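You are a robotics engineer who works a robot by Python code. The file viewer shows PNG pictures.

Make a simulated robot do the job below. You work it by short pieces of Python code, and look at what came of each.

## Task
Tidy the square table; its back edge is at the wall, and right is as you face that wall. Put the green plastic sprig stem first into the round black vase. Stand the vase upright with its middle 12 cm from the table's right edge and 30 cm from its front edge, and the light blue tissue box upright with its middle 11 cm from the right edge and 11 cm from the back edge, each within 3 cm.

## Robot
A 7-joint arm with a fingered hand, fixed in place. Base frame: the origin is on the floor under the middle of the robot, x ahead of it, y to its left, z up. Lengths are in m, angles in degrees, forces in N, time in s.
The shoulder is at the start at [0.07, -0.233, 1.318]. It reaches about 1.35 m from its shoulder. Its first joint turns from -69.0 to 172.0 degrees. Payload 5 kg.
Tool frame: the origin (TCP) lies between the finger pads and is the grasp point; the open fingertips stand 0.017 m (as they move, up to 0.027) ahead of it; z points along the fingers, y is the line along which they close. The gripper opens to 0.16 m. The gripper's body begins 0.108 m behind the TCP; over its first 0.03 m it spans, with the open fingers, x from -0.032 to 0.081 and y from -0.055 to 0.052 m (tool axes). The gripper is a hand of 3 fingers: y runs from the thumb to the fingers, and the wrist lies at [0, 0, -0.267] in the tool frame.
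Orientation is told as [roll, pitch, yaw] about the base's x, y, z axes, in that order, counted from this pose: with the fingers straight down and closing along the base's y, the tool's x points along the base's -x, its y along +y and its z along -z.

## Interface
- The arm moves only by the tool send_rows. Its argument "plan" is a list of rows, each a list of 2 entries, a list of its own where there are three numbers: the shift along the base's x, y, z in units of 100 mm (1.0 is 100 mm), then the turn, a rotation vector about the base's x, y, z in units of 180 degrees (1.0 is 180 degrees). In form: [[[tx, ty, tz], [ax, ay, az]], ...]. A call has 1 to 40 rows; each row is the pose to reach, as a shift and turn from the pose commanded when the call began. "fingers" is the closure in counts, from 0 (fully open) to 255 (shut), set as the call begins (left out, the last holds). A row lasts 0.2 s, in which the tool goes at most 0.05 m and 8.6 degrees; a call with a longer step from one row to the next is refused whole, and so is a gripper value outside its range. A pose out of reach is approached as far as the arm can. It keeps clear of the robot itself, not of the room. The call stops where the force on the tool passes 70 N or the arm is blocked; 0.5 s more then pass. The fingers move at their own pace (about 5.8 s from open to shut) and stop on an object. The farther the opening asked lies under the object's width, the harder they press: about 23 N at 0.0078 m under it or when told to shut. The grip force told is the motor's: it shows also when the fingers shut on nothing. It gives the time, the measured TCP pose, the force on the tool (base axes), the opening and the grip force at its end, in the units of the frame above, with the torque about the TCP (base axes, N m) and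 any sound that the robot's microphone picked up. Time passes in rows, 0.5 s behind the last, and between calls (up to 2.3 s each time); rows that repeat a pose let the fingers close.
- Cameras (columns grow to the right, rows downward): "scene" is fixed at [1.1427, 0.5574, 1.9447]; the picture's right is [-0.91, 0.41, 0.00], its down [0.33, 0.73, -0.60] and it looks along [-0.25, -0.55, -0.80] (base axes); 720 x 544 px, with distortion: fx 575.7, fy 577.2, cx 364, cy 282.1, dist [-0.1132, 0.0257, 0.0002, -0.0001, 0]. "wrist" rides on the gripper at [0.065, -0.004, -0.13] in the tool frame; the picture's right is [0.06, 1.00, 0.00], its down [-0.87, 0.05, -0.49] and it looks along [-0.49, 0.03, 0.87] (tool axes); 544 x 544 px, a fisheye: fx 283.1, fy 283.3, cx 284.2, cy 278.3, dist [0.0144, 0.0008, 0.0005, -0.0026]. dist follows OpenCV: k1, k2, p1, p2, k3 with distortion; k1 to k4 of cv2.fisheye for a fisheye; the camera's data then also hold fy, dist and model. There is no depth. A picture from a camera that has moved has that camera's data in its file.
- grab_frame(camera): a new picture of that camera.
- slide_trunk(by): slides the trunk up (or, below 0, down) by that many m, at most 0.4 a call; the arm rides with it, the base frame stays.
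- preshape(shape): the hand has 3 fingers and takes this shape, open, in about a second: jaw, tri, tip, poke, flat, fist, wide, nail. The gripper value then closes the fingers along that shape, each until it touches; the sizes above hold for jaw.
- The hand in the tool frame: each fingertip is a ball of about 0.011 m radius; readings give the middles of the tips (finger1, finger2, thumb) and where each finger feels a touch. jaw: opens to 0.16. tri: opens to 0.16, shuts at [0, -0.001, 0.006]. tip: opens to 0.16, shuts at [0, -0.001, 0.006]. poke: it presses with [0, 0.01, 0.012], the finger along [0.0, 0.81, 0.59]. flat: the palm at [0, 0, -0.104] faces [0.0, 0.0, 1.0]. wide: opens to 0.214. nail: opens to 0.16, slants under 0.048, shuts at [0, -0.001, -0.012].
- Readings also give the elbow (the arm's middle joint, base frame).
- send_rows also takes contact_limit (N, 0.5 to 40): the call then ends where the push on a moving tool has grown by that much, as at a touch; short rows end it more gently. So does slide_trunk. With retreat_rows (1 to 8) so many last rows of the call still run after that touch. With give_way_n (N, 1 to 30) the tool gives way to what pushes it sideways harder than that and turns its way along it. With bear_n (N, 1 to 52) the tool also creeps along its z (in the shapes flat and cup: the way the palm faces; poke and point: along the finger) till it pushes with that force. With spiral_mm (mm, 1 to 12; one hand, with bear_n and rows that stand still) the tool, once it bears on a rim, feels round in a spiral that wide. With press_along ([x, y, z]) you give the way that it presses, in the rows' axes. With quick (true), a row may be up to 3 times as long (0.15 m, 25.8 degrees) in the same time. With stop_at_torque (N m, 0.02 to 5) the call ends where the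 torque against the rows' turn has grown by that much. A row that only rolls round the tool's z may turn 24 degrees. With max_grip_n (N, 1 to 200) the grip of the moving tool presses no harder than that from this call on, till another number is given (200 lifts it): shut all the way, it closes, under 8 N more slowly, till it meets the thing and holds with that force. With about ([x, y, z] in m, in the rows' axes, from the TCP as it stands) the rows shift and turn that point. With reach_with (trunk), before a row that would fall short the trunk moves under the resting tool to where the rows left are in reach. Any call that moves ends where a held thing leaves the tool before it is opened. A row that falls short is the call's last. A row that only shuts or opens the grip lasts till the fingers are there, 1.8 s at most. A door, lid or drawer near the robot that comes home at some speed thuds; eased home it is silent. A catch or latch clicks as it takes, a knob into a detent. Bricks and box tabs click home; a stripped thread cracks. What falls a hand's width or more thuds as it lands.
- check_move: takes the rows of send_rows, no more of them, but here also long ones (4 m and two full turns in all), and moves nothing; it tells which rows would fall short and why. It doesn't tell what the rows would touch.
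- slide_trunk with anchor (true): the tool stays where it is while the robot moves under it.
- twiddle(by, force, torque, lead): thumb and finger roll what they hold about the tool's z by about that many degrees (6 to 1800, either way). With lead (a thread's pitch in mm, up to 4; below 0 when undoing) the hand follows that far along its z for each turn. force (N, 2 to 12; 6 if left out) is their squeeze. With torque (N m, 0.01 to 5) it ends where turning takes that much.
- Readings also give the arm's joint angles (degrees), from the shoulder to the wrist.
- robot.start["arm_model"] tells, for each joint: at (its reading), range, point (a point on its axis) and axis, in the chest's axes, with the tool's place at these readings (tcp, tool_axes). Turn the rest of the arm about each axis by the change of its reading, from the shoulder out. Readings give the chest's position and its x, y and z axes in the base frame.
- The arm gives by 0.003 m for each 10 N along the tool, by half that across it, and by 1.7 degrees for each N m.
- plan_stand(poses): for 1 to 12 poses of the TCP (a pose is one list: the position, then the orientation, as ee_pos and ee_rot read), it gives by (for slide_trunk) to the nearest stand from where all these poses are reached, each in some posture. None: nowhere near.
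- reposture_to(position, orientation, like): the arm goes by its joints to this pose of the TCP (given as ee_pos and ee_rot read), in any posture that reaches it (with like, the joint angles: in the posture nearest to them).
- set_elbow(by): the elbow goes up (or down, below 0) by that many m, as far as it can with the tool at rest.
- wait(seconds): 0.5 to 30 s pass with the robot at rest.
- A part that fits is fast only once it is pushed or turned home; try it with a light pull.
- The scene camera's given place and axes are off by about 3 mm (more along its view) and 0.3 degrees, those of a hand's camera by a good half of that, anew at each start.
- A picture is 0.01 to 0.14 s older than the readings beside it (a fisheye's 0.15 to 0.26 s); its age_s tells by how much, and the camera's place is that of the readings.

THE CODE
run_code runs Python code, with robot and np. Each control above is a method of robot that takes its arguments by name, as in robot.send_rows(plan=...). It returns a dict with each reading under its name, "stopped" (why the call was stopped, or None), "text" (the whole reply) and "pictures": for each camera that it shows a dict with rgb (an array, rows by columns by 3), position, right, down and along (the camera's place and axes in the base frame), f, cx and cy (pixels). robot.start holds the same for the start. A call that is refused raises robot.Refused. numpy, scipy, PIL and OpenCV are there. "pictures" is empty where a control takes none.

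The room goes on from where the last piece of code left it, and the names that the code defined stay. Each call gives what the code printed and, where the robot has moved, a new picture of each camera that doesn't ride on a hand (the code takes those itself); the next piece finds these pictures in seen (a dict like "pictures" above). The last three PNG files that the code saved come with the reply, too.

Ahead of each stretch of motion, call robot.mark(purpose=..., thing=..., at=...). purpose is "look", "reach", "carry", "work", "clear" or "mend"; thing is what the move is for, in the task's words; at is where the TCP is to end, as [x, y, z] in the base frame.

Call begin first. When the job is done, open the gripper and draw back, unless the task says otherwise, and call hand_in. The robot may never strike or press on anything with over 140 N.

Request:
begin()

```text
The code runs in /workdir/runs/start0.
clock: 0.0
ee_pos: [0.4454, -0.5604, 1.0602]
ee_rot: [0.0, 0.2, 0.0]
contact_force: [0.0, -0.1, 0.0]
wrist_torque: [-0.03, -0.02, -0.02]
gripper_width: 0.16
grasp_force: 0.0
shape: jaw
fingertips: [[0.0153, 0.0902, 0.0071], [-0.0144, 0.09, 0.0065], [0.0002, -0.0916, 0.0049]]
joint angles: [7.1, 114.0, -10.6, 133.0, -71.5, 15.1, 41.8]
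elbow: [0.0811, -0.748, 1.5422]
trunk travel left (down, up): [-0.708, 0.232]
chest position: [0.002, -0.007, 1.3187]
chest axes: [[1.0, 0.0, -0.0018], [0.0, 1.0, 0.0058], [0.0018, -0.0058, 1.0]]
at 0 s; pictures: scene
```

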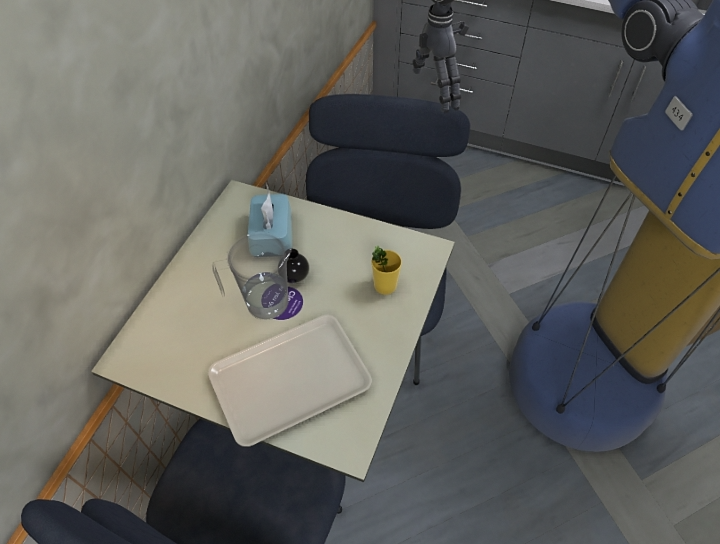

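```python
import cv2, json
from PIL import Image
print(robot.start.keys())
print(robot.start['text'])
print(robot.start['arm_model'])
s=robot.grab_frame(camera='scene'); w=robot.grab_frame(camera='wrist')
S=s['pictures']['scene']; W=w['pictures']['wrist']
for P in (S,W): print({k:v for k,v in P.items() if k!='rgb'})
Image.fromarray(S['rgb']).save('s0.png')
Image.fromarray(S['rgb'][160:350,190:430]).resize((1200,950),Image.BICUBIC).save('s0c.png')
Image.fromarray(W['rgb']).resize((1088,1088),Image.BICUBIC).save('w0.png')
```

```text
dict_keys(['stopped', 'text', 'clock', 'ee_pos', 'ee_rot', 'contact_force', 'wrist_torque', 'gripper_width', 'grasp_force', 'shape', 'fingertips', 'joint angles', 'elbow', 'trunk travel left (down, up)', 'chest position', 'chest axes', 'pictures', 'arm_model'])
clock: 0.0
ee_pos: [0.4454, -0.5604, 1.0602]
ee_rot: [0.0, 0.2, 0.0]
contact_force: [0.0, -0.1, 0.0]
wrist_torque: [-0.03, -0.02, -0.02]
gripper_width: 0.16
grasp_force: 0.0
shape: jaw
fingertips: [[0.0153, 0.0902, 0.0071], [-0.0144, 0.09, 0.0065], [0.0002, -0.0916, 0.0049]]
joint angles: [7.1, 114.0, -10.6, 133.0, -71.5, 15.1, 41.8]
elbow: [0.0811, -0.748, 1.5422]
trunk travel left (down, up): [-0.708, 0.232]
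chest position: [0.002, -0.007, 1.3187]
chest axes: [[1.0, 0.0, -0.0018], [0.0, 1.0, 0.0058], [0.0018, -0.0058, 1.0]]
{'at': [7.09, 113.99, -10.57, 133.02, -71.52, 15.09, 41.77], 'range': [[-66.0, 170.0], [-23.0, 147.0], [-147.0, 147.0], [2.0, 144.0], [-84.0, 84.0], [-115.0, 115.0], [-172.0, 172.0]], 'point': [[0.0676, -0.1376, 0.0015], [0.0676, -0.2255, 0.002], [0.059, -0.379, 0.0708], [0.0765, -0.7401, 0.2299], [0.4245, -0.5266, 0.1085], [0.4411, -0.5459, 0.0178], [0.4412, -0.5465, -0.0372]], 'axis': [[0.0, -1.0, 0.0058], [-0.9921, -0.0007, -0.1253], [-0.0509, -0.9113, 0.4086], [0.0694, 0.4049, 0.9117], [0.6425, -0.7173, 0.2697], [0.7458, 0.6661, -0.005], [0.0027, -0.0106, -0.9999]], 'slides': [False, False, False, False, False, False, False], 'tcp': [0.4418, -0.5487, -0.2489], 'tool_axes': [[-1.0, -0.0001, -0.0027], [-0.0001, 0.9999, -0.0106], [0.0027, -0.0106, -0.9999]]}
{'position': array([1.1427, 0.5574, 1.9447]), 'right': array([-0.911 ,  0.4123,  0.    ]), 'down': array([ 0.3285,  0.7258, -0.6044]), 'along': array([-0.2492, -0.5506, -0.7967]), 'f': 575.7, 'cx': 364.0, 'cy': 282.1, 'fy': 577.2, 'dist': array([-1.132e-01,  2.570e-02,  2.000e-04, -1.000e-04,  0.000e+00]), 'model': 'radial', 'age_s': 0.013}
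{'position': array([ 0.3795, -0.5649,  1.1913]), 'right': array([-6.230e-02,  9.981e-01,  4.000e-04]), 'down': array([0.8697, 0.0541, 0.4908]), 'along': array([ 0.4897,  0.0309, -0.8713]), 'f': 283.1, 'cx': 284.2, 'cy': 278.3, 'fy': 283.3, 'dist': array([ 0.0144,  0.0008,  0.0005, -0.0026]), 'model': 'fisheye', 'age_s': 0.188}
at 0 s; pictures: s0.png, s0c.png, w0.png
```

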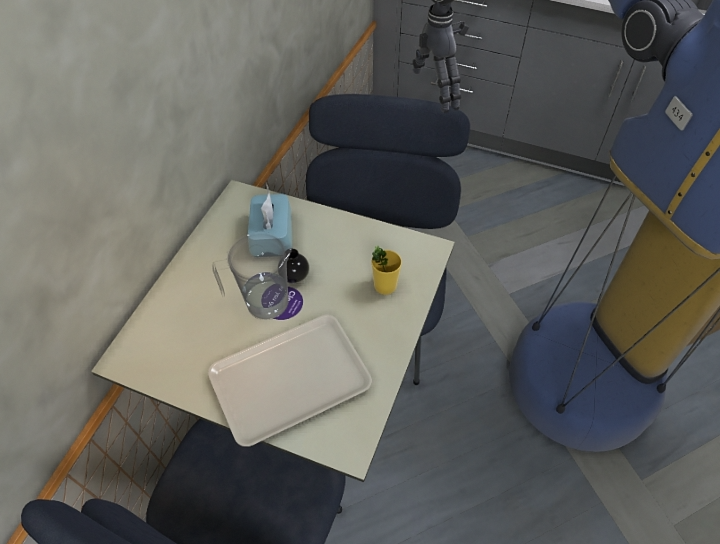

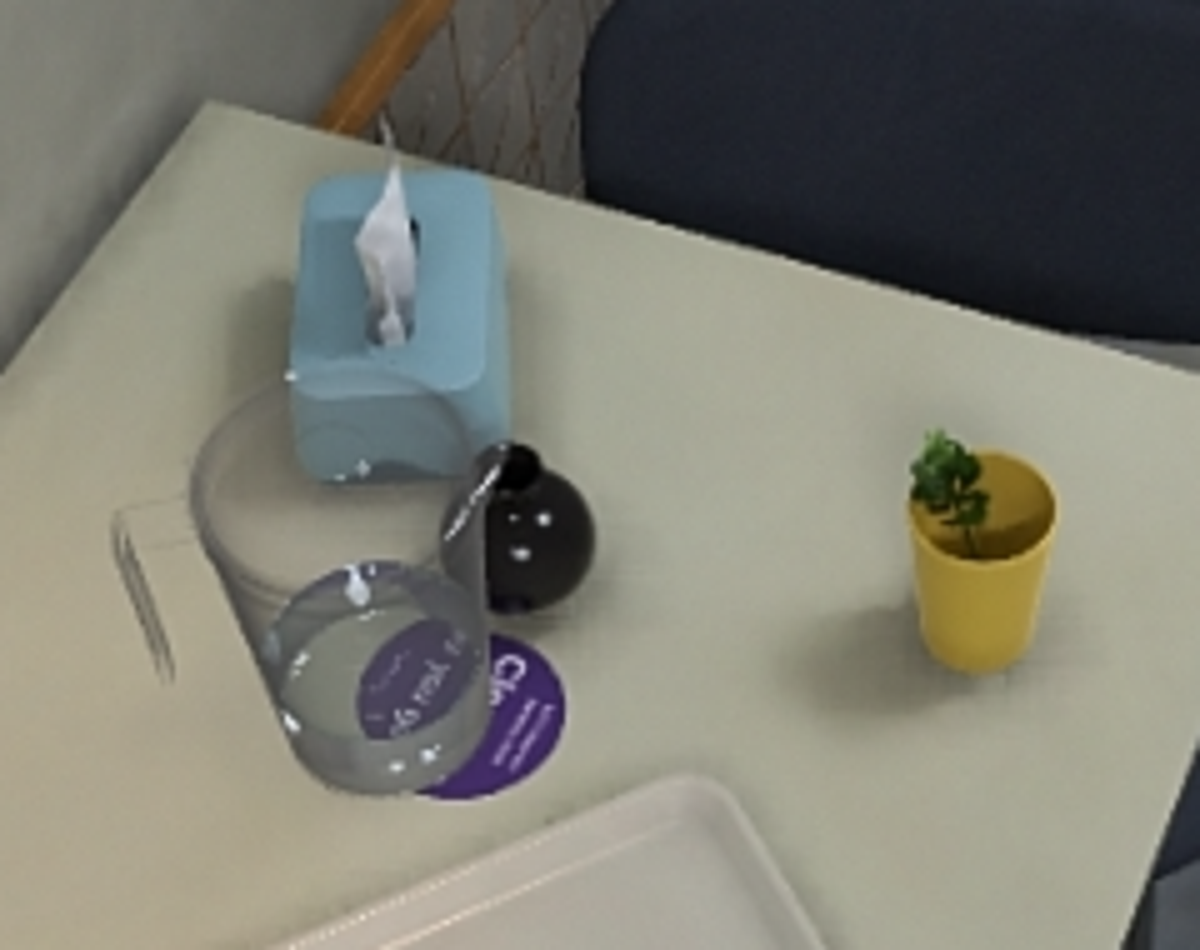

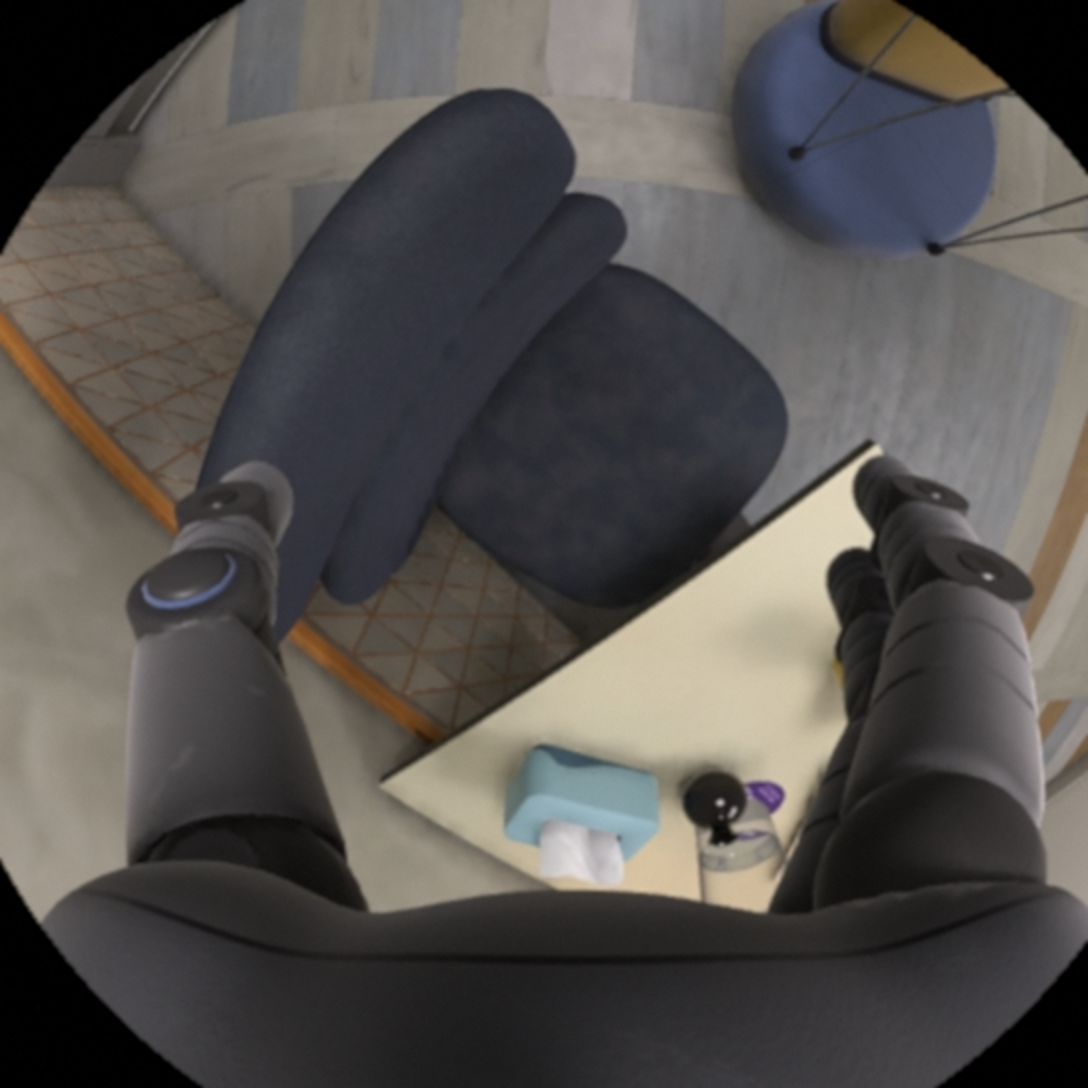

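```python
from scipy.spatial.transform import Rotation as Rot
from scipy.optimize import least_squares
np.set_printoptions(precision=4,suppress=True)
def KK(P): return np.array([[P['f'],0,P['cx']],[0,P['fy'],P['cy']],[0,0,1.]])
def RR(P):
    R=np.array([P['right'],P['down'],P['along']],float).T
    u,s,vt=np.linalg.svd(R); return u@vt
def ray(P,uv):
    uv=np.array(uv,float)
    if P['model']=='fisheye':
        x=(uv[0]-P['cx'])/P['f']; y=(uv[1]-P['cy'])/P['fy']; td=np.hypot(x,y); k=P['dist']; t=td
        for _ in range(20): t=td/(1+k[0]*t**2+k[1]*t**4+k[2]*t**6+k[3]*t**8)
        d=np.array([np.sin(t)*x/td,np.sin(t)*y/td,np.cos(t)])
    else:
        p=cv2.undistortPoints(uv.reshape(1,1,2),KK(P),np.array(P['dist'])).ravel(); d=np.array([p[0],p[1],1.])
    d=RR(P)@d; return d/np.linalg.norm(d)
def proj(P,X):
    X=np.atleast_2d(np.array(X,float)); c=(X-P['position'])@RR(P)
    if P['model']=='fisheye':
        r=np.hypot(c[:,0],c[:,1]); t=np.arctan2(r,c[:,2]); k=P['dist']
        td=t*(1+k[0]*t**2+k[1]*t**4+k[2]*t**6+k[3]*t**8)
        o=np.stack([P['f']*td*c[:,0]/r+P['cx'],P['fy']*td*c[:,1]/r+P['cy']],1)
    else:
        o=cv2.projectPoints(c,np.zeros(3),np.zeros(3),KK(P),np.array(P['dist']))[0].reshape(-1,2)
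    return o if len(o)>1 else o[0]
def onz(P,uv,z):
    d=ray(P,uv); return P['position']+d*(z-P['position'][2])/d[2]
def tri(*obs):
    A=np.zeros((3,3));b=np.zeros(3)
    for P,uv in obs:
        d=ray(P,uv);M=np.eye(3)-np.outer(d,d);A+=M;b+=M@P['position']
    X=np.linalg.solve(A,b)
    return X,[np.round(proj(P,X)-uv,1) for P,uv in obs]
def avg(cam,n=8):
    L=[robot.grab_frame(camera=cam)['pictures'][cam] for _ in range(n)]
    P=dict(L[-1]); P['rgb']=np.mean([l['rgb'].astype(float) for l in L],0).round().astype(np.uint8); return P
def crop(P,x0,y0,x1,y1,k,name,gamma=1.0,pts=None,grid=10):
    im=(255*(P['rgb'][y0:y1,x0:x1]/255.)**gamma).astype(np.uint8)
    im=cv2.resize(im,None,fx=k,fy=k,interpolation=cv2.INTER_CUBIC).copy()
    if grid:
        for x in range((x0//grid+1)*grid,x1,grid):
            X=int((x-x0+.5)*k); cv2.line(im,(X,0),(X,8),(255,0,0),1); cv2.putText(im,str(x),(X-12,20),0,0.38,(255,0,0),1)
        for y in range((y0//grid+1)*grid,y1,grid):
            Y=int((y-y0+.5)*k); cv2.line(im,(0,Y),(8,Y),(255,0,0),1); cv2.putText(im,str(y),(10,Y+4),0,0.38,(255,0,0),1)
    if pts is not None:
        for u in np.atleast_2d(proj(P,pts)):
            cv2.circle(im,(int((u[0]-x0+.5)*k),int((u[1]-y0+.5)*k)),1,(255,0,255),-1)
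    Image.fromarray(im).save(name)
c0=robot.grab_frame(camera='scene'); print(c0['text'])
S=avg('scene');W=avg('wrist')
print(robot.grab_frame(camera='scene')['text'])
S0,W0=S,W
print(tri((S,(231.3,179.6)),(W,(190.5,393))))
print(tri((S,(454,241.5)),(W,(438.5,222))))
for z in (0.72,0.74,0.75,0.76):
    C=np.array([onz(S,u,z) for u in [(231.3,179.6),(454,241.5),(364,478),(92,371)]])
    print(z,C,np.linalg.norm(C-np.roll(C,1,0),axis=1))
crop(S,355,235,415,305,16,'a.png',0.8)
crop(S,235,175,325,295,9,'b.png',0.7)
crop(W,240,360,400,460,7,'c.png',0.7)
```

```text
taken
taken
(array([ 0.9766, -0.7717,  0.7611]), [array([0.9, 1.3]), array([-1.3,  1.1])])
(array([ 0.4916, -0.2872,  0.7601]), [array([-0.5, -0. ]), array([ 0.6, -0.6])])
0.72 [[ 0.9717 -0.8246  0.72  ]
 [ 0.4682 -0.3151  0.72  ]
 [ 0.9765  0.1903  0.72  ]
 [ 1.4796 -0.3155  0.72  ]] [0.7191 0.7164 0.7168 0.7133]
0.74 [[ 0.9745 -0.8021  0.74  ]
 [ 0.4792 -0.3008  0.74  ]
 [ 0.9793  0.1963  0.74  ]
 [ 1.4741 -0.3012  0.74  ]] [0.7074 0.7047 0.7051 0.7017]
0.75 [[ 0.9759 -0.7908  0.75  ]
 [ 0.4847 -0.2937  0.75  ]
 [ 0.9806  0.1993  0.75  ]
 [ 1.4713 -0.2941  0.75  ]] [0.7015 0.6988 0.6993 0.6959]
0.76 [[ 0.9773 -0.7795  0.76  ]
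 [ 0.4902 -0.2866  0.76  ]
 [ 0.982   0.2023  0.76  ]
 [ 1.4686 -0.287   0.76  ]] [0.6956 0.693  0.6934 0.69  ]
at 0 s; pictures: a.png, b.png, c.png
```

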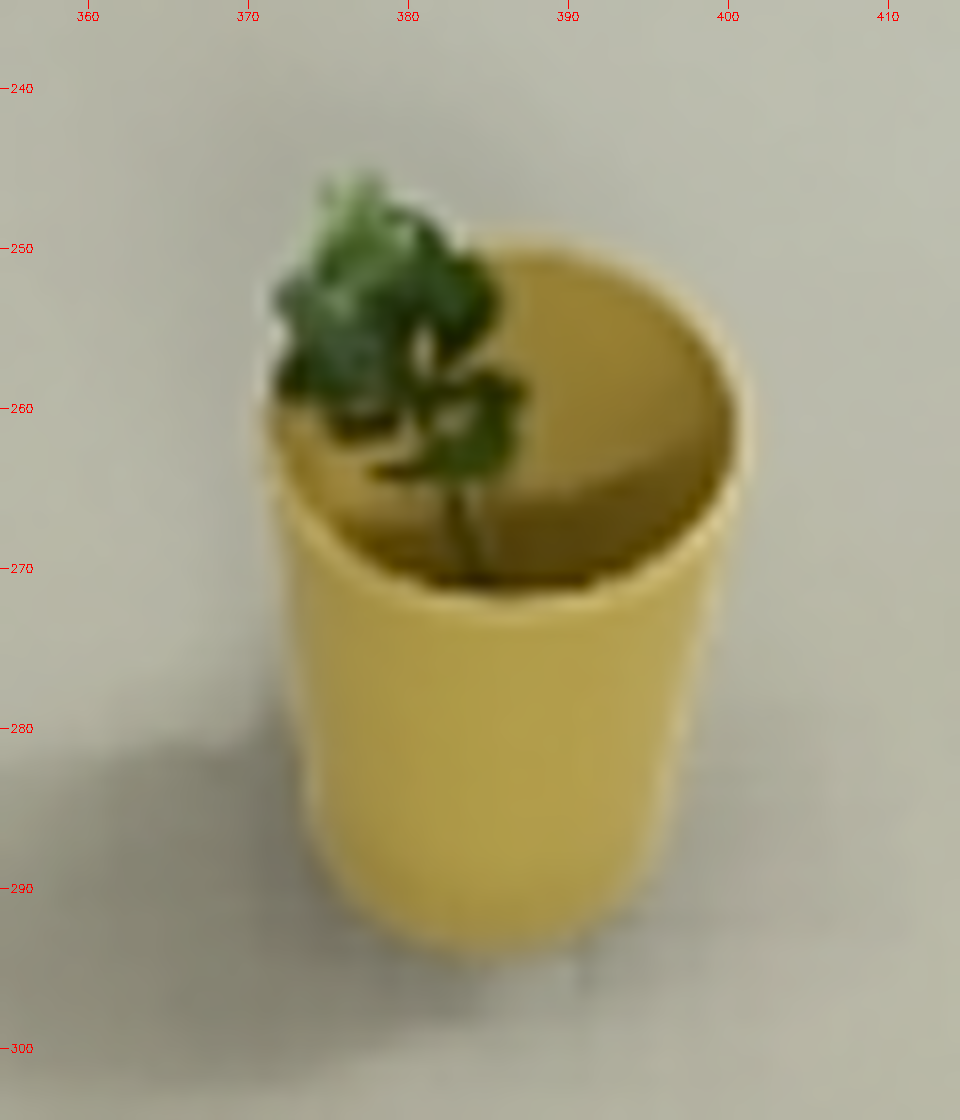

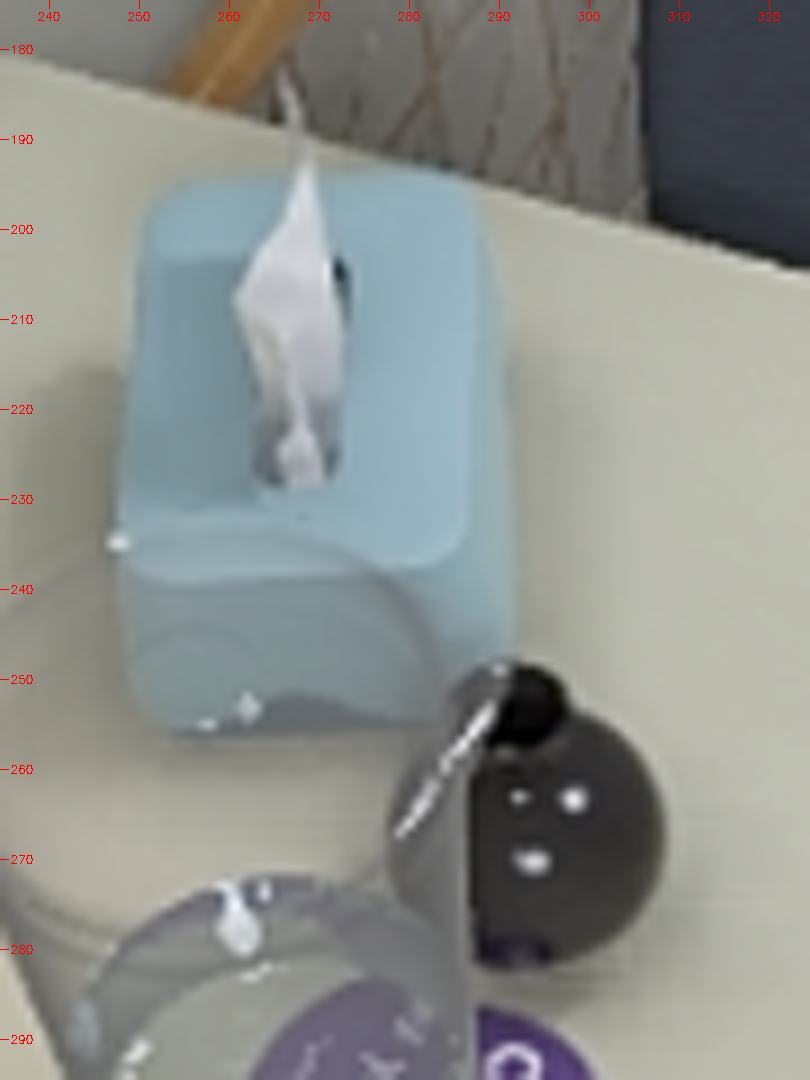

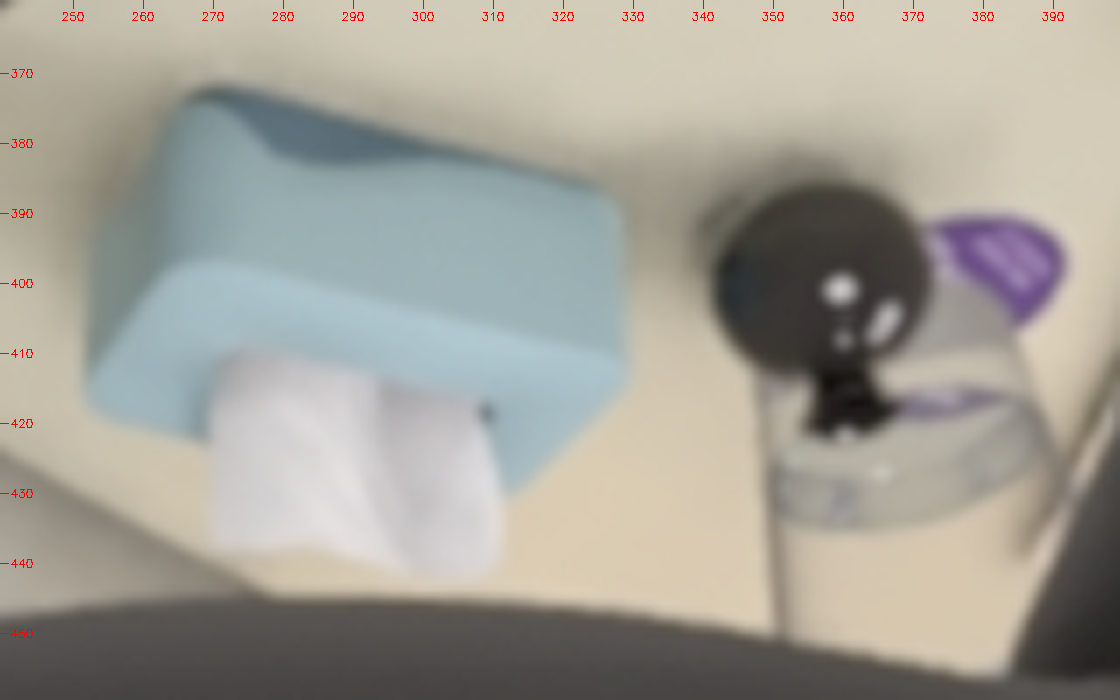

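```python
from scipy.ndimage import map_coordinates, gaussian_filter1d
def edgepts(P,A,B,ts,half=4):
    g=P['rgb'].astype(float).mean(2); out=[]
    for t in ts:
        X=A+(B-A)*t; u=proj(P,X); d=proj(P,X+(B-A)*.01)-u; d/=np.linalg.norm(d); n=np.array([-d[1],d[0]])
        ci=proj(P,X+0.05*(np.array([0.98,-0.29,X[2]])-X))-u
        if ci@n<0:n=-n
        s=np.arange(-half,half+.01,.1); q=u+s[:,None]*n
        v=map_coordinates(g,[q[:,1],q[:,0]],order=3); dv=gaussian_filter1d(v,5,order=1)
        i=np.argmax(dv)
        if 3<i<len(s)-4 and dv[i]>1.2: out.append(q[i])
    return np.array(out)
z=.755
BR,FR,FL,BL=[onz(S,u,z) for u in [(231.3,179.6),(454,241.5),(364,478),(92,371)]]
E={('S','R'):edgepts(S,FR,BR,np.r_[np.linspace(.02,.68,25),np.linspace(.88,.98,5)]),
('S','F'):edgepts(S,FR,FL,np.linspace(.03,.97,30)),
('S','L'):edgepts(S,FL,BL,np.r_[np.linspace(.03,.35,12),np.linspace(.55,.97,15)]),
('S','B'):edgepts(S,BR,BL,np.linspace(.03,.97,30)),
('W','R'):edgepts(W,FR,BR,np.linspace(.03,.97,30),6),
('W','B'):edgepts(W,BR,BL,np.linspace(.03,.35,15),6)}
print({k:len(v) for k,v in E.items()})
def adj(P,p):
    Q=dict(P); R=Rot.from_rotvec(np.radians(p[3:6])).as_matrix()@RR(P)
    Q['position']=P['position']+p[:3]; Q['right'],Q['down'],Q['along']=R.T; return Q
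def res(p):
    o=np.array([p[0],p[1],p[2]]); th=p[3]; L=p[4]
    ea=np.array([np.cos(th),np.sin(th),0]); eb=np.array([np.sin(th),-np.cos(th),0])
    cams={'S':adj(S,p[5:11]),'W':adj(W,p[11:17])}
    ln={'R':(o,eb),'F':(o,ea),'L':(o+L*ea,eb),'B':(o+L*eb,ea)}
    r=[]
    for (c,e),U in E.items():
        P=cams[c]; n=np.cross(ln[e][0]-P['position'],ln[e][1]); n/=np.linalg.norm(n)
        r+= [ray(P,u)@n*P['f']/1.0 for u in U]
    for us,uw in [((293,267.2),(357.3,399.8))]:
        X,e=tri((cams['S'],us),(cams['W'],uw)); r+=list((proj(cams['S'],X)-us)/.4)+list((proj(cams['W'],X)-uw)/.4)
    r+=list(p[5:8]/.003)+list(p[8:11]/.25)+list(p[11:14]/.002)+list(p[14:17]/.17)
    return np.array(r)
f=least_squares(res,np.r_[FR,np.pi/4,.7,np.zeros(12)],loss='soft_l1')
print(f.x, np.degrees(f.x[3]), np.sqrt(np.diag(np.linalg.inv(f.jac.T@f.jac)))[:5],f.cost)
pS=f.x[5:11]; Sa=adj(S,pS); Wa=adj(W,f.x[11:17])
O=f.x[:3]; th=f.x[3]; L=f.x[4]; ea=np.array([np.cos(th),np.sin(th),0]); eb=np.array([np.sin(th),-np.cos(th),0])
def tab(X): X=np.array(X)-O; return np.array([X@ea,X@eb,X[2]])
def unt(a,b,h=0): return O+a*ea+b*eb+[0,0,h]
for nm,us,uw in [('vase',(293,267.2),(357.3,399.8)),('mouth',(292,252.5),(361,419.5))]:
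    X,e=tri((Sa,us),(Wa,uw)); print(nm,X,e,tab(X), 15.3/575*np.linalg.norm(X-S['position']))
```

```text
{('S', 'R'): 30, ('S', 'F'): 30, ('S', 'L'): 27, ('S', 'B'): 30, ('W', 'R'): 30, ('W', 'B'): 15}
[ 0.4932 -0.2826  0.7509  0.7792  0.6977 -0.0006  0.0006 -0.0003  0.2093
 -0.3232 -0.0259  0.0003 -0.0003  0.0001  0.0065 -0.0056 -0.0548] 44.645811714893114 [0.003  0.0027 0.0037 0.0029 0.0019] 3.1769667263250865
vase [ 0.9338 -0.3535  0.7866] [array([0., 0.]), array([-0.,  0.])] [0.2637 0.36   0.0357] 0.039597517324114796
mouth [ 0.9313 -0.3544  0.8449] [array([-0.5, -0.4]), array([ 0.5, -0.5])] [0.2613 0.3589 0.0939] 0.03842781510791066
at 0 s; pictures: none, as the robot has not moved
```

```python
ZT=O[2]
def circ(c,r,n=60):
    t=np.linspace(0,2*np.pi,n,endpoint=False); return np.array(c)+np.stack([r*np.cos(t),r*np.sin(t),0*t],1)
def dcurve(P,X,U):
    q=proj(P,X); q2=np.roll(q,-1,0); out=[]
    for u in U:
        d=q2-q; t=np.clip(((u-q)*d).sum(1)/((d*d).sum(1)+1e-12),0,1); out.append(np.linalg.norm(q+t[:,None]*d-u,axis=1).min())
    return np.array(out)
def cp(x0,y0,k,L): return np.array([(x0+x/k-.5,y0+y/k-.5) for x,y in L])
# cup
rim=cp(355,235,16,[(752,410),(520,234),(510,622),(262,430),(690,290),(680,570),(330,560)])
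bot=cp(355,235,16,[(490,957),(340,885),(640,890),(400,935),(580,938)])
g=least_squares(lambda p:np.r_[dcurve(Sa,circ([p[0],p[1],ZT+p[2]],p[3]),rim),dcurve(Sa,circ([p[0],p[1],ZT],p[4]),bot)],[.7,-.22,.1,.036,.028]); cup=g.x; print('cup',cup,g.cost,tab([*cup[:2],ZT]))
# jug
rim=cp(190,160,5,[(190,480),(215,420),(290,375),(350,368),(420,390),(465,440),(215,545),(270,590)])
bot=cp(190,160,5,[(370,796),(320,780),(430,785),(470,752),(490,705),(292,745)])
g=least_squares(lambda p:np.r_[dcurve(Sa,circ([p[0],p[1],ZT+p[2]],p[3]),rim),dcurve(Sa,circ([p[0],p[1],ZT],p[4]),bot)],[1.03,-.3,.2,.06,.05]); jug=g.x; print('jug',jug,g.cost,tab([*jug[:2],ZT]))
sp=onz(Sa,(290.3,249),ZT+jug[2]); print('spout',sp,tab(sp))
# box
def rrect(c,yaw,l,w,r,z):
    pts=[]
    for sx,sy,a0 in [(1,1,0),(-1,1,90),(-1,-1,180),(1,-1,270)]:
        for a in np.radians(np.linspace(a0,a0+90,8)): pts.append([sx*(l/2-r)+r*np.cos(a),sy*(w/2-r)+r*np.sin(a)])
    pts=np.array(pts); R=np.array([[np.cos(yaw),-np.sin(yaw)],[np.sin(yaw),np.cos(yaw)]])
    return np.c_[pts@R.T+c,np.full(len(pts),z)]
def dens(X,n=4):
    X2=np.roll(X,-1,0); return np.vstack([np.linspace(a,b,max(2,int(np.linalg.norm(a-b)/.003))) for a,b in zip(X,X2)])
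tS=cp(235,175,9,[(200,177),(400,169),(140,230),(125,400),(117,520),(200,584),(380,571),(470,500),(473,300),(460,545),(465,182)])
bS=cp(235,175,9,[(200,735),(380,727),(515,600),(510,400)])
tW=cp(240,360,7,[(220,260),(400,305),(600,355),(150,290),(95,370),(130,425),(200,440),(560,460),(620,395)])
bW=cp(240,360,7,[(230,85),(400,135),(580,183)])
def rb(p):
    T=rrect(p[:2],p[2],p[3],p[4],.015,ZT+p[5]); B=rrect(p[:2],p[2],p[3]+p[6],p[4]+p[6],.015,ZT)
    return np.r_[dcurve(Sa,T,tS),dcurve(Sa,B,bS),dcurve(Wa,T,tW),dcurve(Wa,B,bW)]
g=least_squares(rb,[.95,-.53,1.2,.15,.1,.07,0]); box=g.x; print('box',box,np.degrees(box[2]),g.cost,tab([*box[:2],ZT]))
p=box
pts=np.vstack([dens(rrect(p[:2],p[2],p[3],p[4],.015,ZT+p[5])),dens(rrect(p[:2],p[2],p[3]+p[6],p[4]+p[6],.015,ZT)),circ([*jug[:2],ZT+jug[2]],jug[3]),circ([*jug[:2],ZT],jug[4]),circ([*cup[:2],ZT+cup[2]],cup[3]),circ([*cup[:2],ZT],cup[4]),circ(unt(.12,.3),.03),circ(unt(.11,L-.11),.03)])
crop(Sa,200,165,420,335,5,'a.png',0.8,pts); crop(Wa,180,290,440,460,4,'b.png',0.8,pts)
print('targets',unt(.12,.3),unt(.11,L-.11))
crop(Sa,205,225,315,330,10,'c.png',1.3)
```

```text
cup [ 0.7314 -0.2263  0.1003  0.038   0.028 ] 0.09977385342743288 [0.2091 0.1273 0.    ]
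jug [ 1.0265 -0.3044  0.1874  0.0647  0.0512] 2.5187889420136185 [0.3642 0.3903 0.    ]
spout [ 0.9485 -0.2867  0.9383] [0.3211 0.3229 0.1874]
box [ 0.9413 -0.5165  1.2099  0.163   0.1027  0.076  -0.0035] 69.31968445839512 6.48728579107891 [0.1545 0.4812 0.    ]
targets [ 0.7894 -0.4117  0.7509] [ 0.9845 -0.6235  0.7509]
at 0 s; pictures: a.png, b.png, c.png
```

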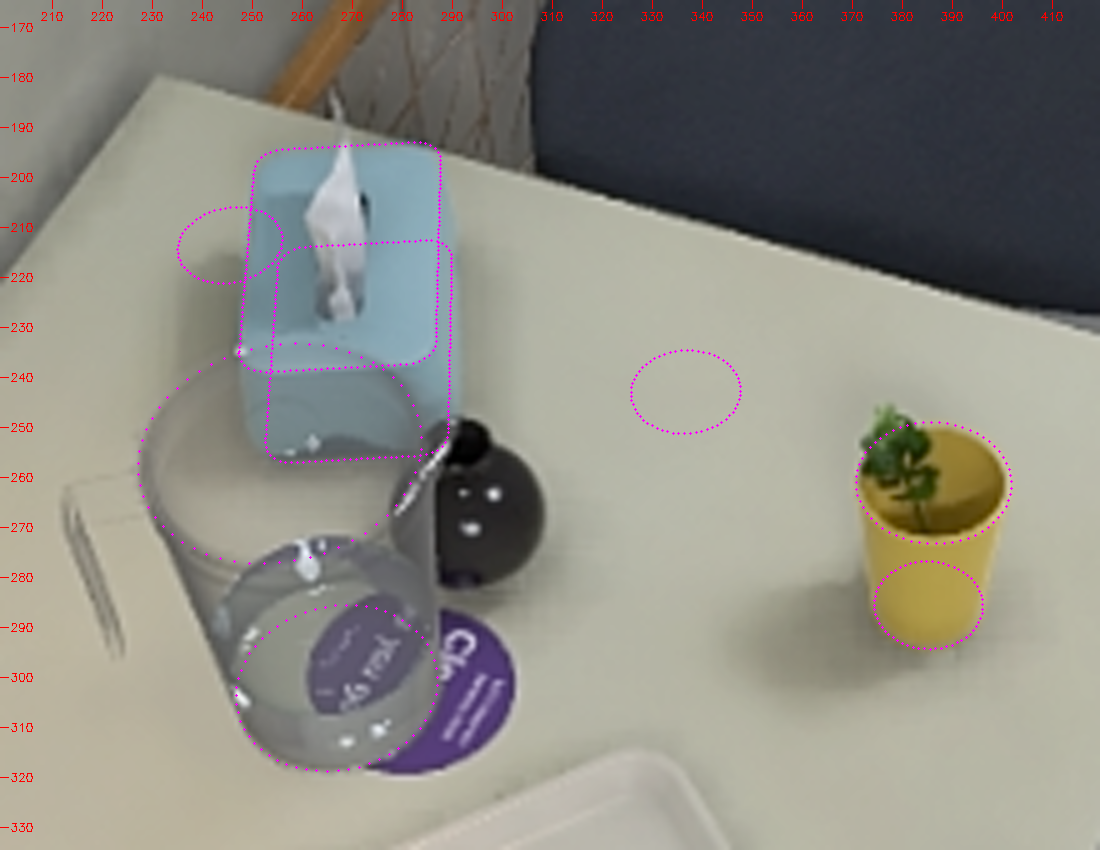

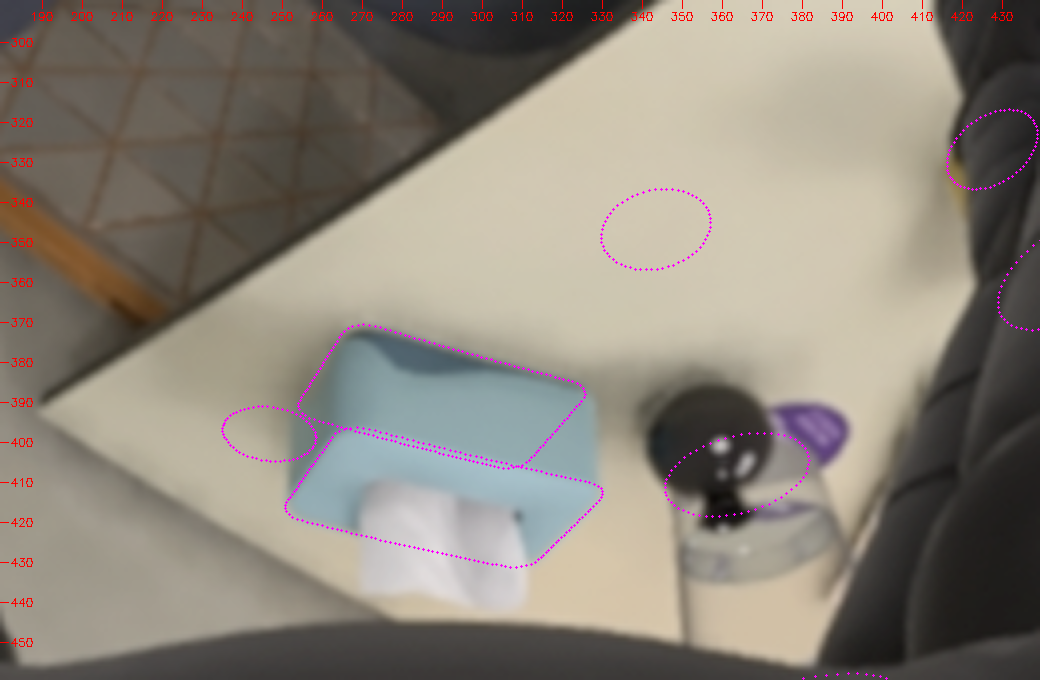

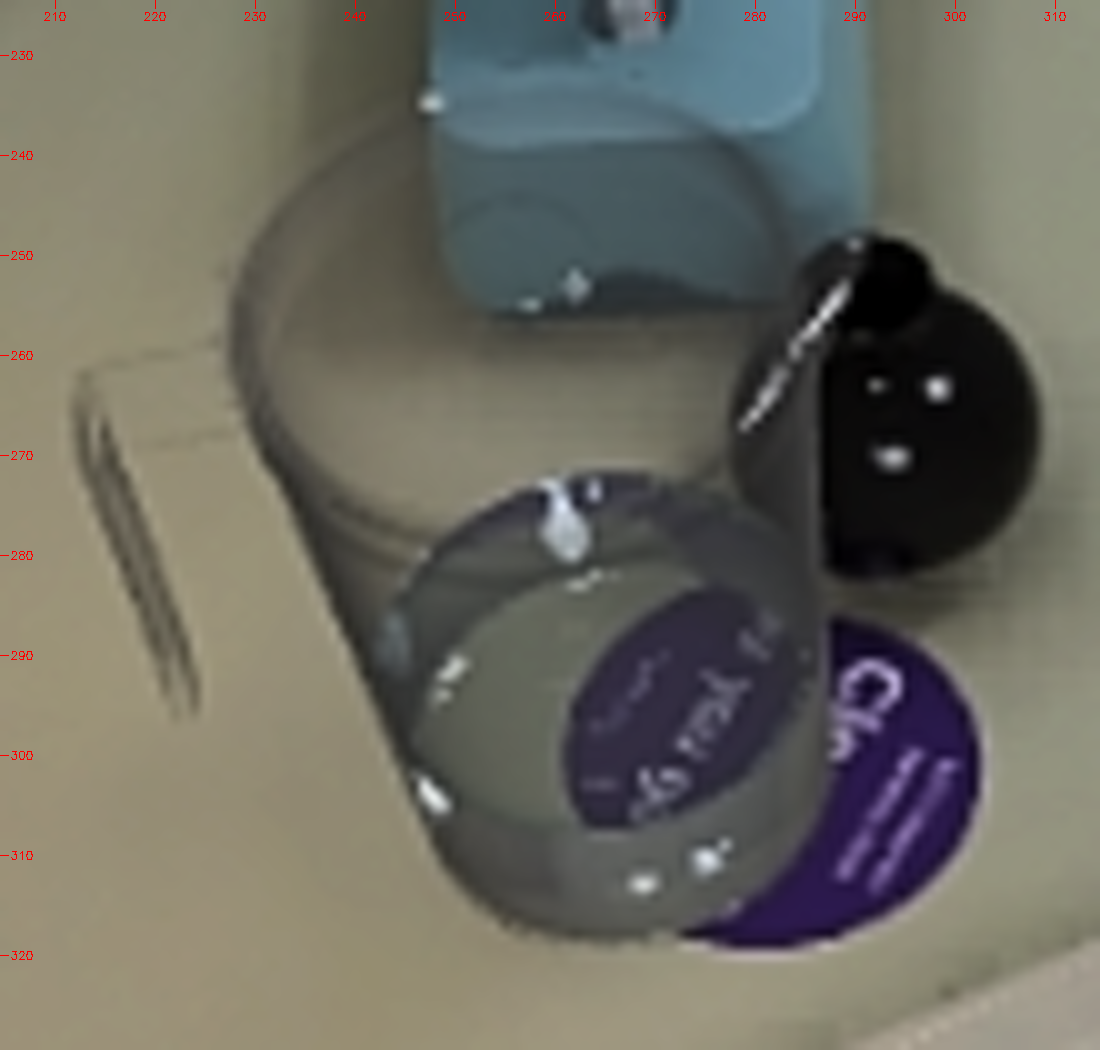

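```python
R0=np.diag([-1.,1,-1])
def Rof(rpy): return Rot.from_euler('xyz',rpy,degrees=True).as_matrix()@R0
def rpy(R): return Rot.from_matrix(R@R0.T).as_euler('xyz',degrees=True)
def HT(head,tilt,roll=0): return Rof([roll,-tilt,head])
cmd={'p':np.array(robot.start['ee_pos']),'R':Rof(robot.start['ee_rot'])}
last=robot.start
from scipy.spatial.transform import Slerp
def mkrows(wps,v=0.035,w=6.5,smooth=0.03,ease=True):
    # wps: list of (p,R); a rounded, eased path from the commanded pose
    Ps=[cmd['p']]+[np.array(a,float) for a,b in wps]; Rs=[cmd['R']]+[b for a,b in wps]
    V=np.array([np.r_[p-cmd['p'],Rot.from_matrix(R@cmd['R'].T).as_rotvec()] for p,R in zip(Ps,Rs)])
    seg=np.array([max(np.linalg.norm(d[:3])/v,np.degrees(np.linalg.norm(d[3:]))/w,1e-6) for d in np.diff(V,axis=0)])
    T=np.r_[0,np.cumsum(seg)]; N=600; t=np.linspace(0,T[-1],N)
    D=np.stack([np.interp(t,T,V[:,i]) for i in range(6)],1)
    if len(wps)>1 and smooth>0:
        sg=min(smooth/v/T[-1]*N/2,N/8); ext=np.vstack([2*D[0]-D[:0:-1],D,2*D[-1]-D[-2::-1]])
        D=gaussian_filter1d(ext,sg,axis=0)[N-1:2*N-1]
    n=int(np.ceil(T[-1]))+(2 if ease else 0); sp=np.ones(n)
    if ease:
        for i,a in enumerate((.33,.7)):
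            if i<n: sp[i]=min(sp[i],a); sp[-1-i]=min(sp[-1-i],a)
    s=np.cumsum(sp)/sp.sum()*T[-1]
    Q=np.stack([np.interp(s,t,D[:,i]) for i in range(6)],1)
    return [[list(map(float,q[:3]*10)),list(map(float,q[3:]/np.pi))] for q in Q]
def show(r):
    print(r['text'])
def go(wps,v=0.035,w=6.5,smooth=0.03,hold=0,ease=True,**kw):
    global last
    rows=mkrows(wps,v,w,smooth,ease); rows+= [rows[-1]]*hold
    r=robot.send_rows(plan=rows,**kw); last=r
    if r['stopped']: cmd['p']=np.array(r['ee_pos']); cmd['R']=Rof(r['ee_rot'])
    else: cmd['p']=np.array(wps[-1][0],float); cmd['R']=wps[-1][1]
    print(len(rows),'rows; stopped:',r['stopped']); show(r); return r
print(tri((Sa,(462,115)),(Wa,(243,50))))
for u,z in [((390.3,291),ZT+.005),((377,246),ZT+.12),((377,246),ZT+.14)]: print(onz(Sa,u,z))
print(robot.plan_stand(poses=[[.74,-.26,.87,0,-40,100],[.933,-.354,.97,0,-25,30],[.933,-.354,.79,0,-35,30],[.79,-.41,.79,0,-35,30],[.94,-.516,.8,0,0,69],[.985,-.623,.8,0,0,55]]))
wp=[([0.66,-0.33,0.98],HT(45,8))]
print(robot.check_move(plan=mkrows(wp))['text'])
```

```text
(array([ 0.2921, -0.6131,  0.8835]), [array([ 0.6, -0.1]), array([-0.8,  1.4])])
[ 0.7289 -0.2018  0.7559]
[ 0.739  -0.2638  0.8709]
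[ 0.7466 -0.2485  0.8909]
{'stopped': None, 'text': 'by: -0.1', 'by': -0.1, 'pictures': {}}
every row is in reach
fingertips at the last pose, as now bent (base frame): [[0.586, -0.276, 0.973], [0.607, -0.255, 0.977], [0.725, -0.394, 0.977]]
at 0 s; pictures: scene
```

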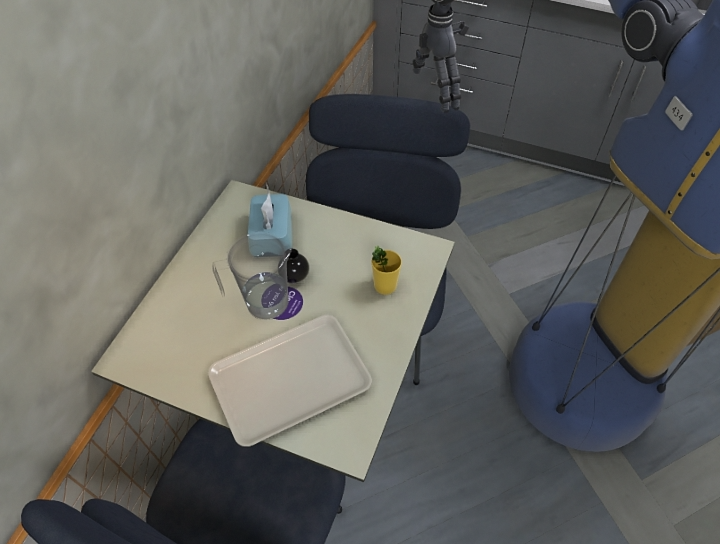

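```python
def rel(p,R): return [list(map(float,(np.array(p)-cmd['p'])*10)),list(map(float,Rot.from_matrix(R@cmd['R'].T).as_rotvec()/np.pi))]
for q in [[.74,-.26,.87,0,-40,100],[.74,-.26,.87,0,-25,100],[.74,-.26,.87,0,-50,100],[.74,-.26,.87,25,-30,10],[.933,-.354,.97,0,-25,30],[.933,-.354,.79,0,-35,30],[.79,-.41,.79,0,-35,30],[.94,-.516,.8,0,0,69],[.985,-.623,.8,0,0,55],[.985,-.623,.8,0,0,69]]:
    print(q,robot.plan_stand(poses=[q])['text'],'|',robot.check_move(plan=[rel(q[:3],Rof(q[3:]))])['text'].split('fingertips')[0])
```

```text
[0.74, -0.26, 0.87, 0, -40, 100] by: 0.0 | every row is in reach

[0.74, -0.26, 0.87, 0, -25, 100] by: 0.0 | every row is in reach

[0.74, -0.26, 0.87, 0, -50, 100] by: 0.0 | every row is in reach

[0.74, -0.26, 0.87, 25, -30, 10] by: 0.0 | every row is in reach

[0.933, -0.354, 0.97, 0, -25, 30] by: 0.0 | every row is in reach

[0.933, -0.354, 0.79, 0, -35, 30] by: 0.0 | would fall short: row 1 (row 1: joint 1, 2 at its end (1 is at the shoulder); short by 0.037 m and 3.0 degrees; another posture of the arm reaches the last pose; with reach_with the robot looks for a place from which the rows are in reach)

[0.79, -0.41, 0.79, 0, -35, 30] by: 0.0 | every row is in reach

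[0.94, -0.516, 0.8, 0, 0, 69] by: -0.2 | would fall short: row 1 (row 1: joint 1, 2 at its end (1 is at the shoulder); short by 0.081 m and 10.0 degrees; another posture of the arm reaches the last pose; with reach_with the robot looks for a place from which the rows are in reach)

[0.985, -0.623, 0.8, 0, 0, 55] by: -0.2 | would fall short: row 1 (row 1: joint 1, 2 at its end (1 is at the shoulder); short by 0.117 m and 10.0 degrees; another posture of the arm reaches the last pose; with reach_with the robot looks for a place from which the rows are in reach)

[0.985, -0.623, 0.8, 0, 0, 69] by: -0.2 | would fall short: row 1 (row 1: joint 1, 2 at its end (1 is at the shoulder); short by 0.117 m and 14.0 degrees; another posture of the arm reaches the last pose; with reach_with the robot looks for a place from which the rows are in reach)
at 0 s; pictures: scene
```

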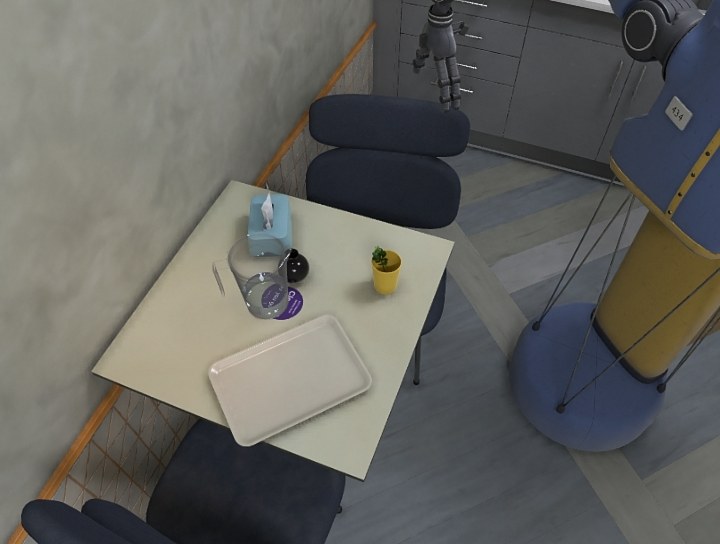

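```python
robot.mark(purpose='reach',thing='green plastic sprig',at=[0.74,-0.26,0.87])
r=go([([0.69,-0.31,1.07],HT(50,10))])
W1=avg('wrist',6)
u=proj(W1,[.731,-.226,.85]).astype(int); print(u)
crop(W1,0,0,544,544,2,'a.png',0.9,grid=50)
crop(W1,u[0]-50,u[1]-50,u[0]+50,u[1]+50,10,'b.png',0.8)
```

```text
13 rows; stopped: None
clock: 3.1
ee_pos: [0.691, -0.3096, 1.0701]
ee_rot: [-0.1, -10.1, 49.9]
contact_force: [-0.3, -0.2, 0.0]
wrist_torque: [0.03, 0.0, -0.02]
gripper_width: 0.1601
grasp_force: 0.1
shape: jaw
fingertips: [[0.015, 0.0896, 0.0053], [-0.0148, 0.0891, 0.006], [0.0002, -0.0916, 0.0049]]
joint angles: [-38.0, 136.7, 29.8, 120.3, -46.0, 18.1, 17.5]
elbow: [0.355, -0.6059, 1.6296]
joints allow a turn about the tool's z of: [160.0, -190.0]
trunk travel left (down, up): [-0.708, 0.232]
chest position: [0.0054, -0.0064, 1.3187]
chest axes: [[1.0, 0.0, -0.0038], [0.0, 1.0, 0.0044], [0.0038, -0.0044, 1.0]]
[299 219]
at 3 s; pictures: scene, a.png, b.png
```

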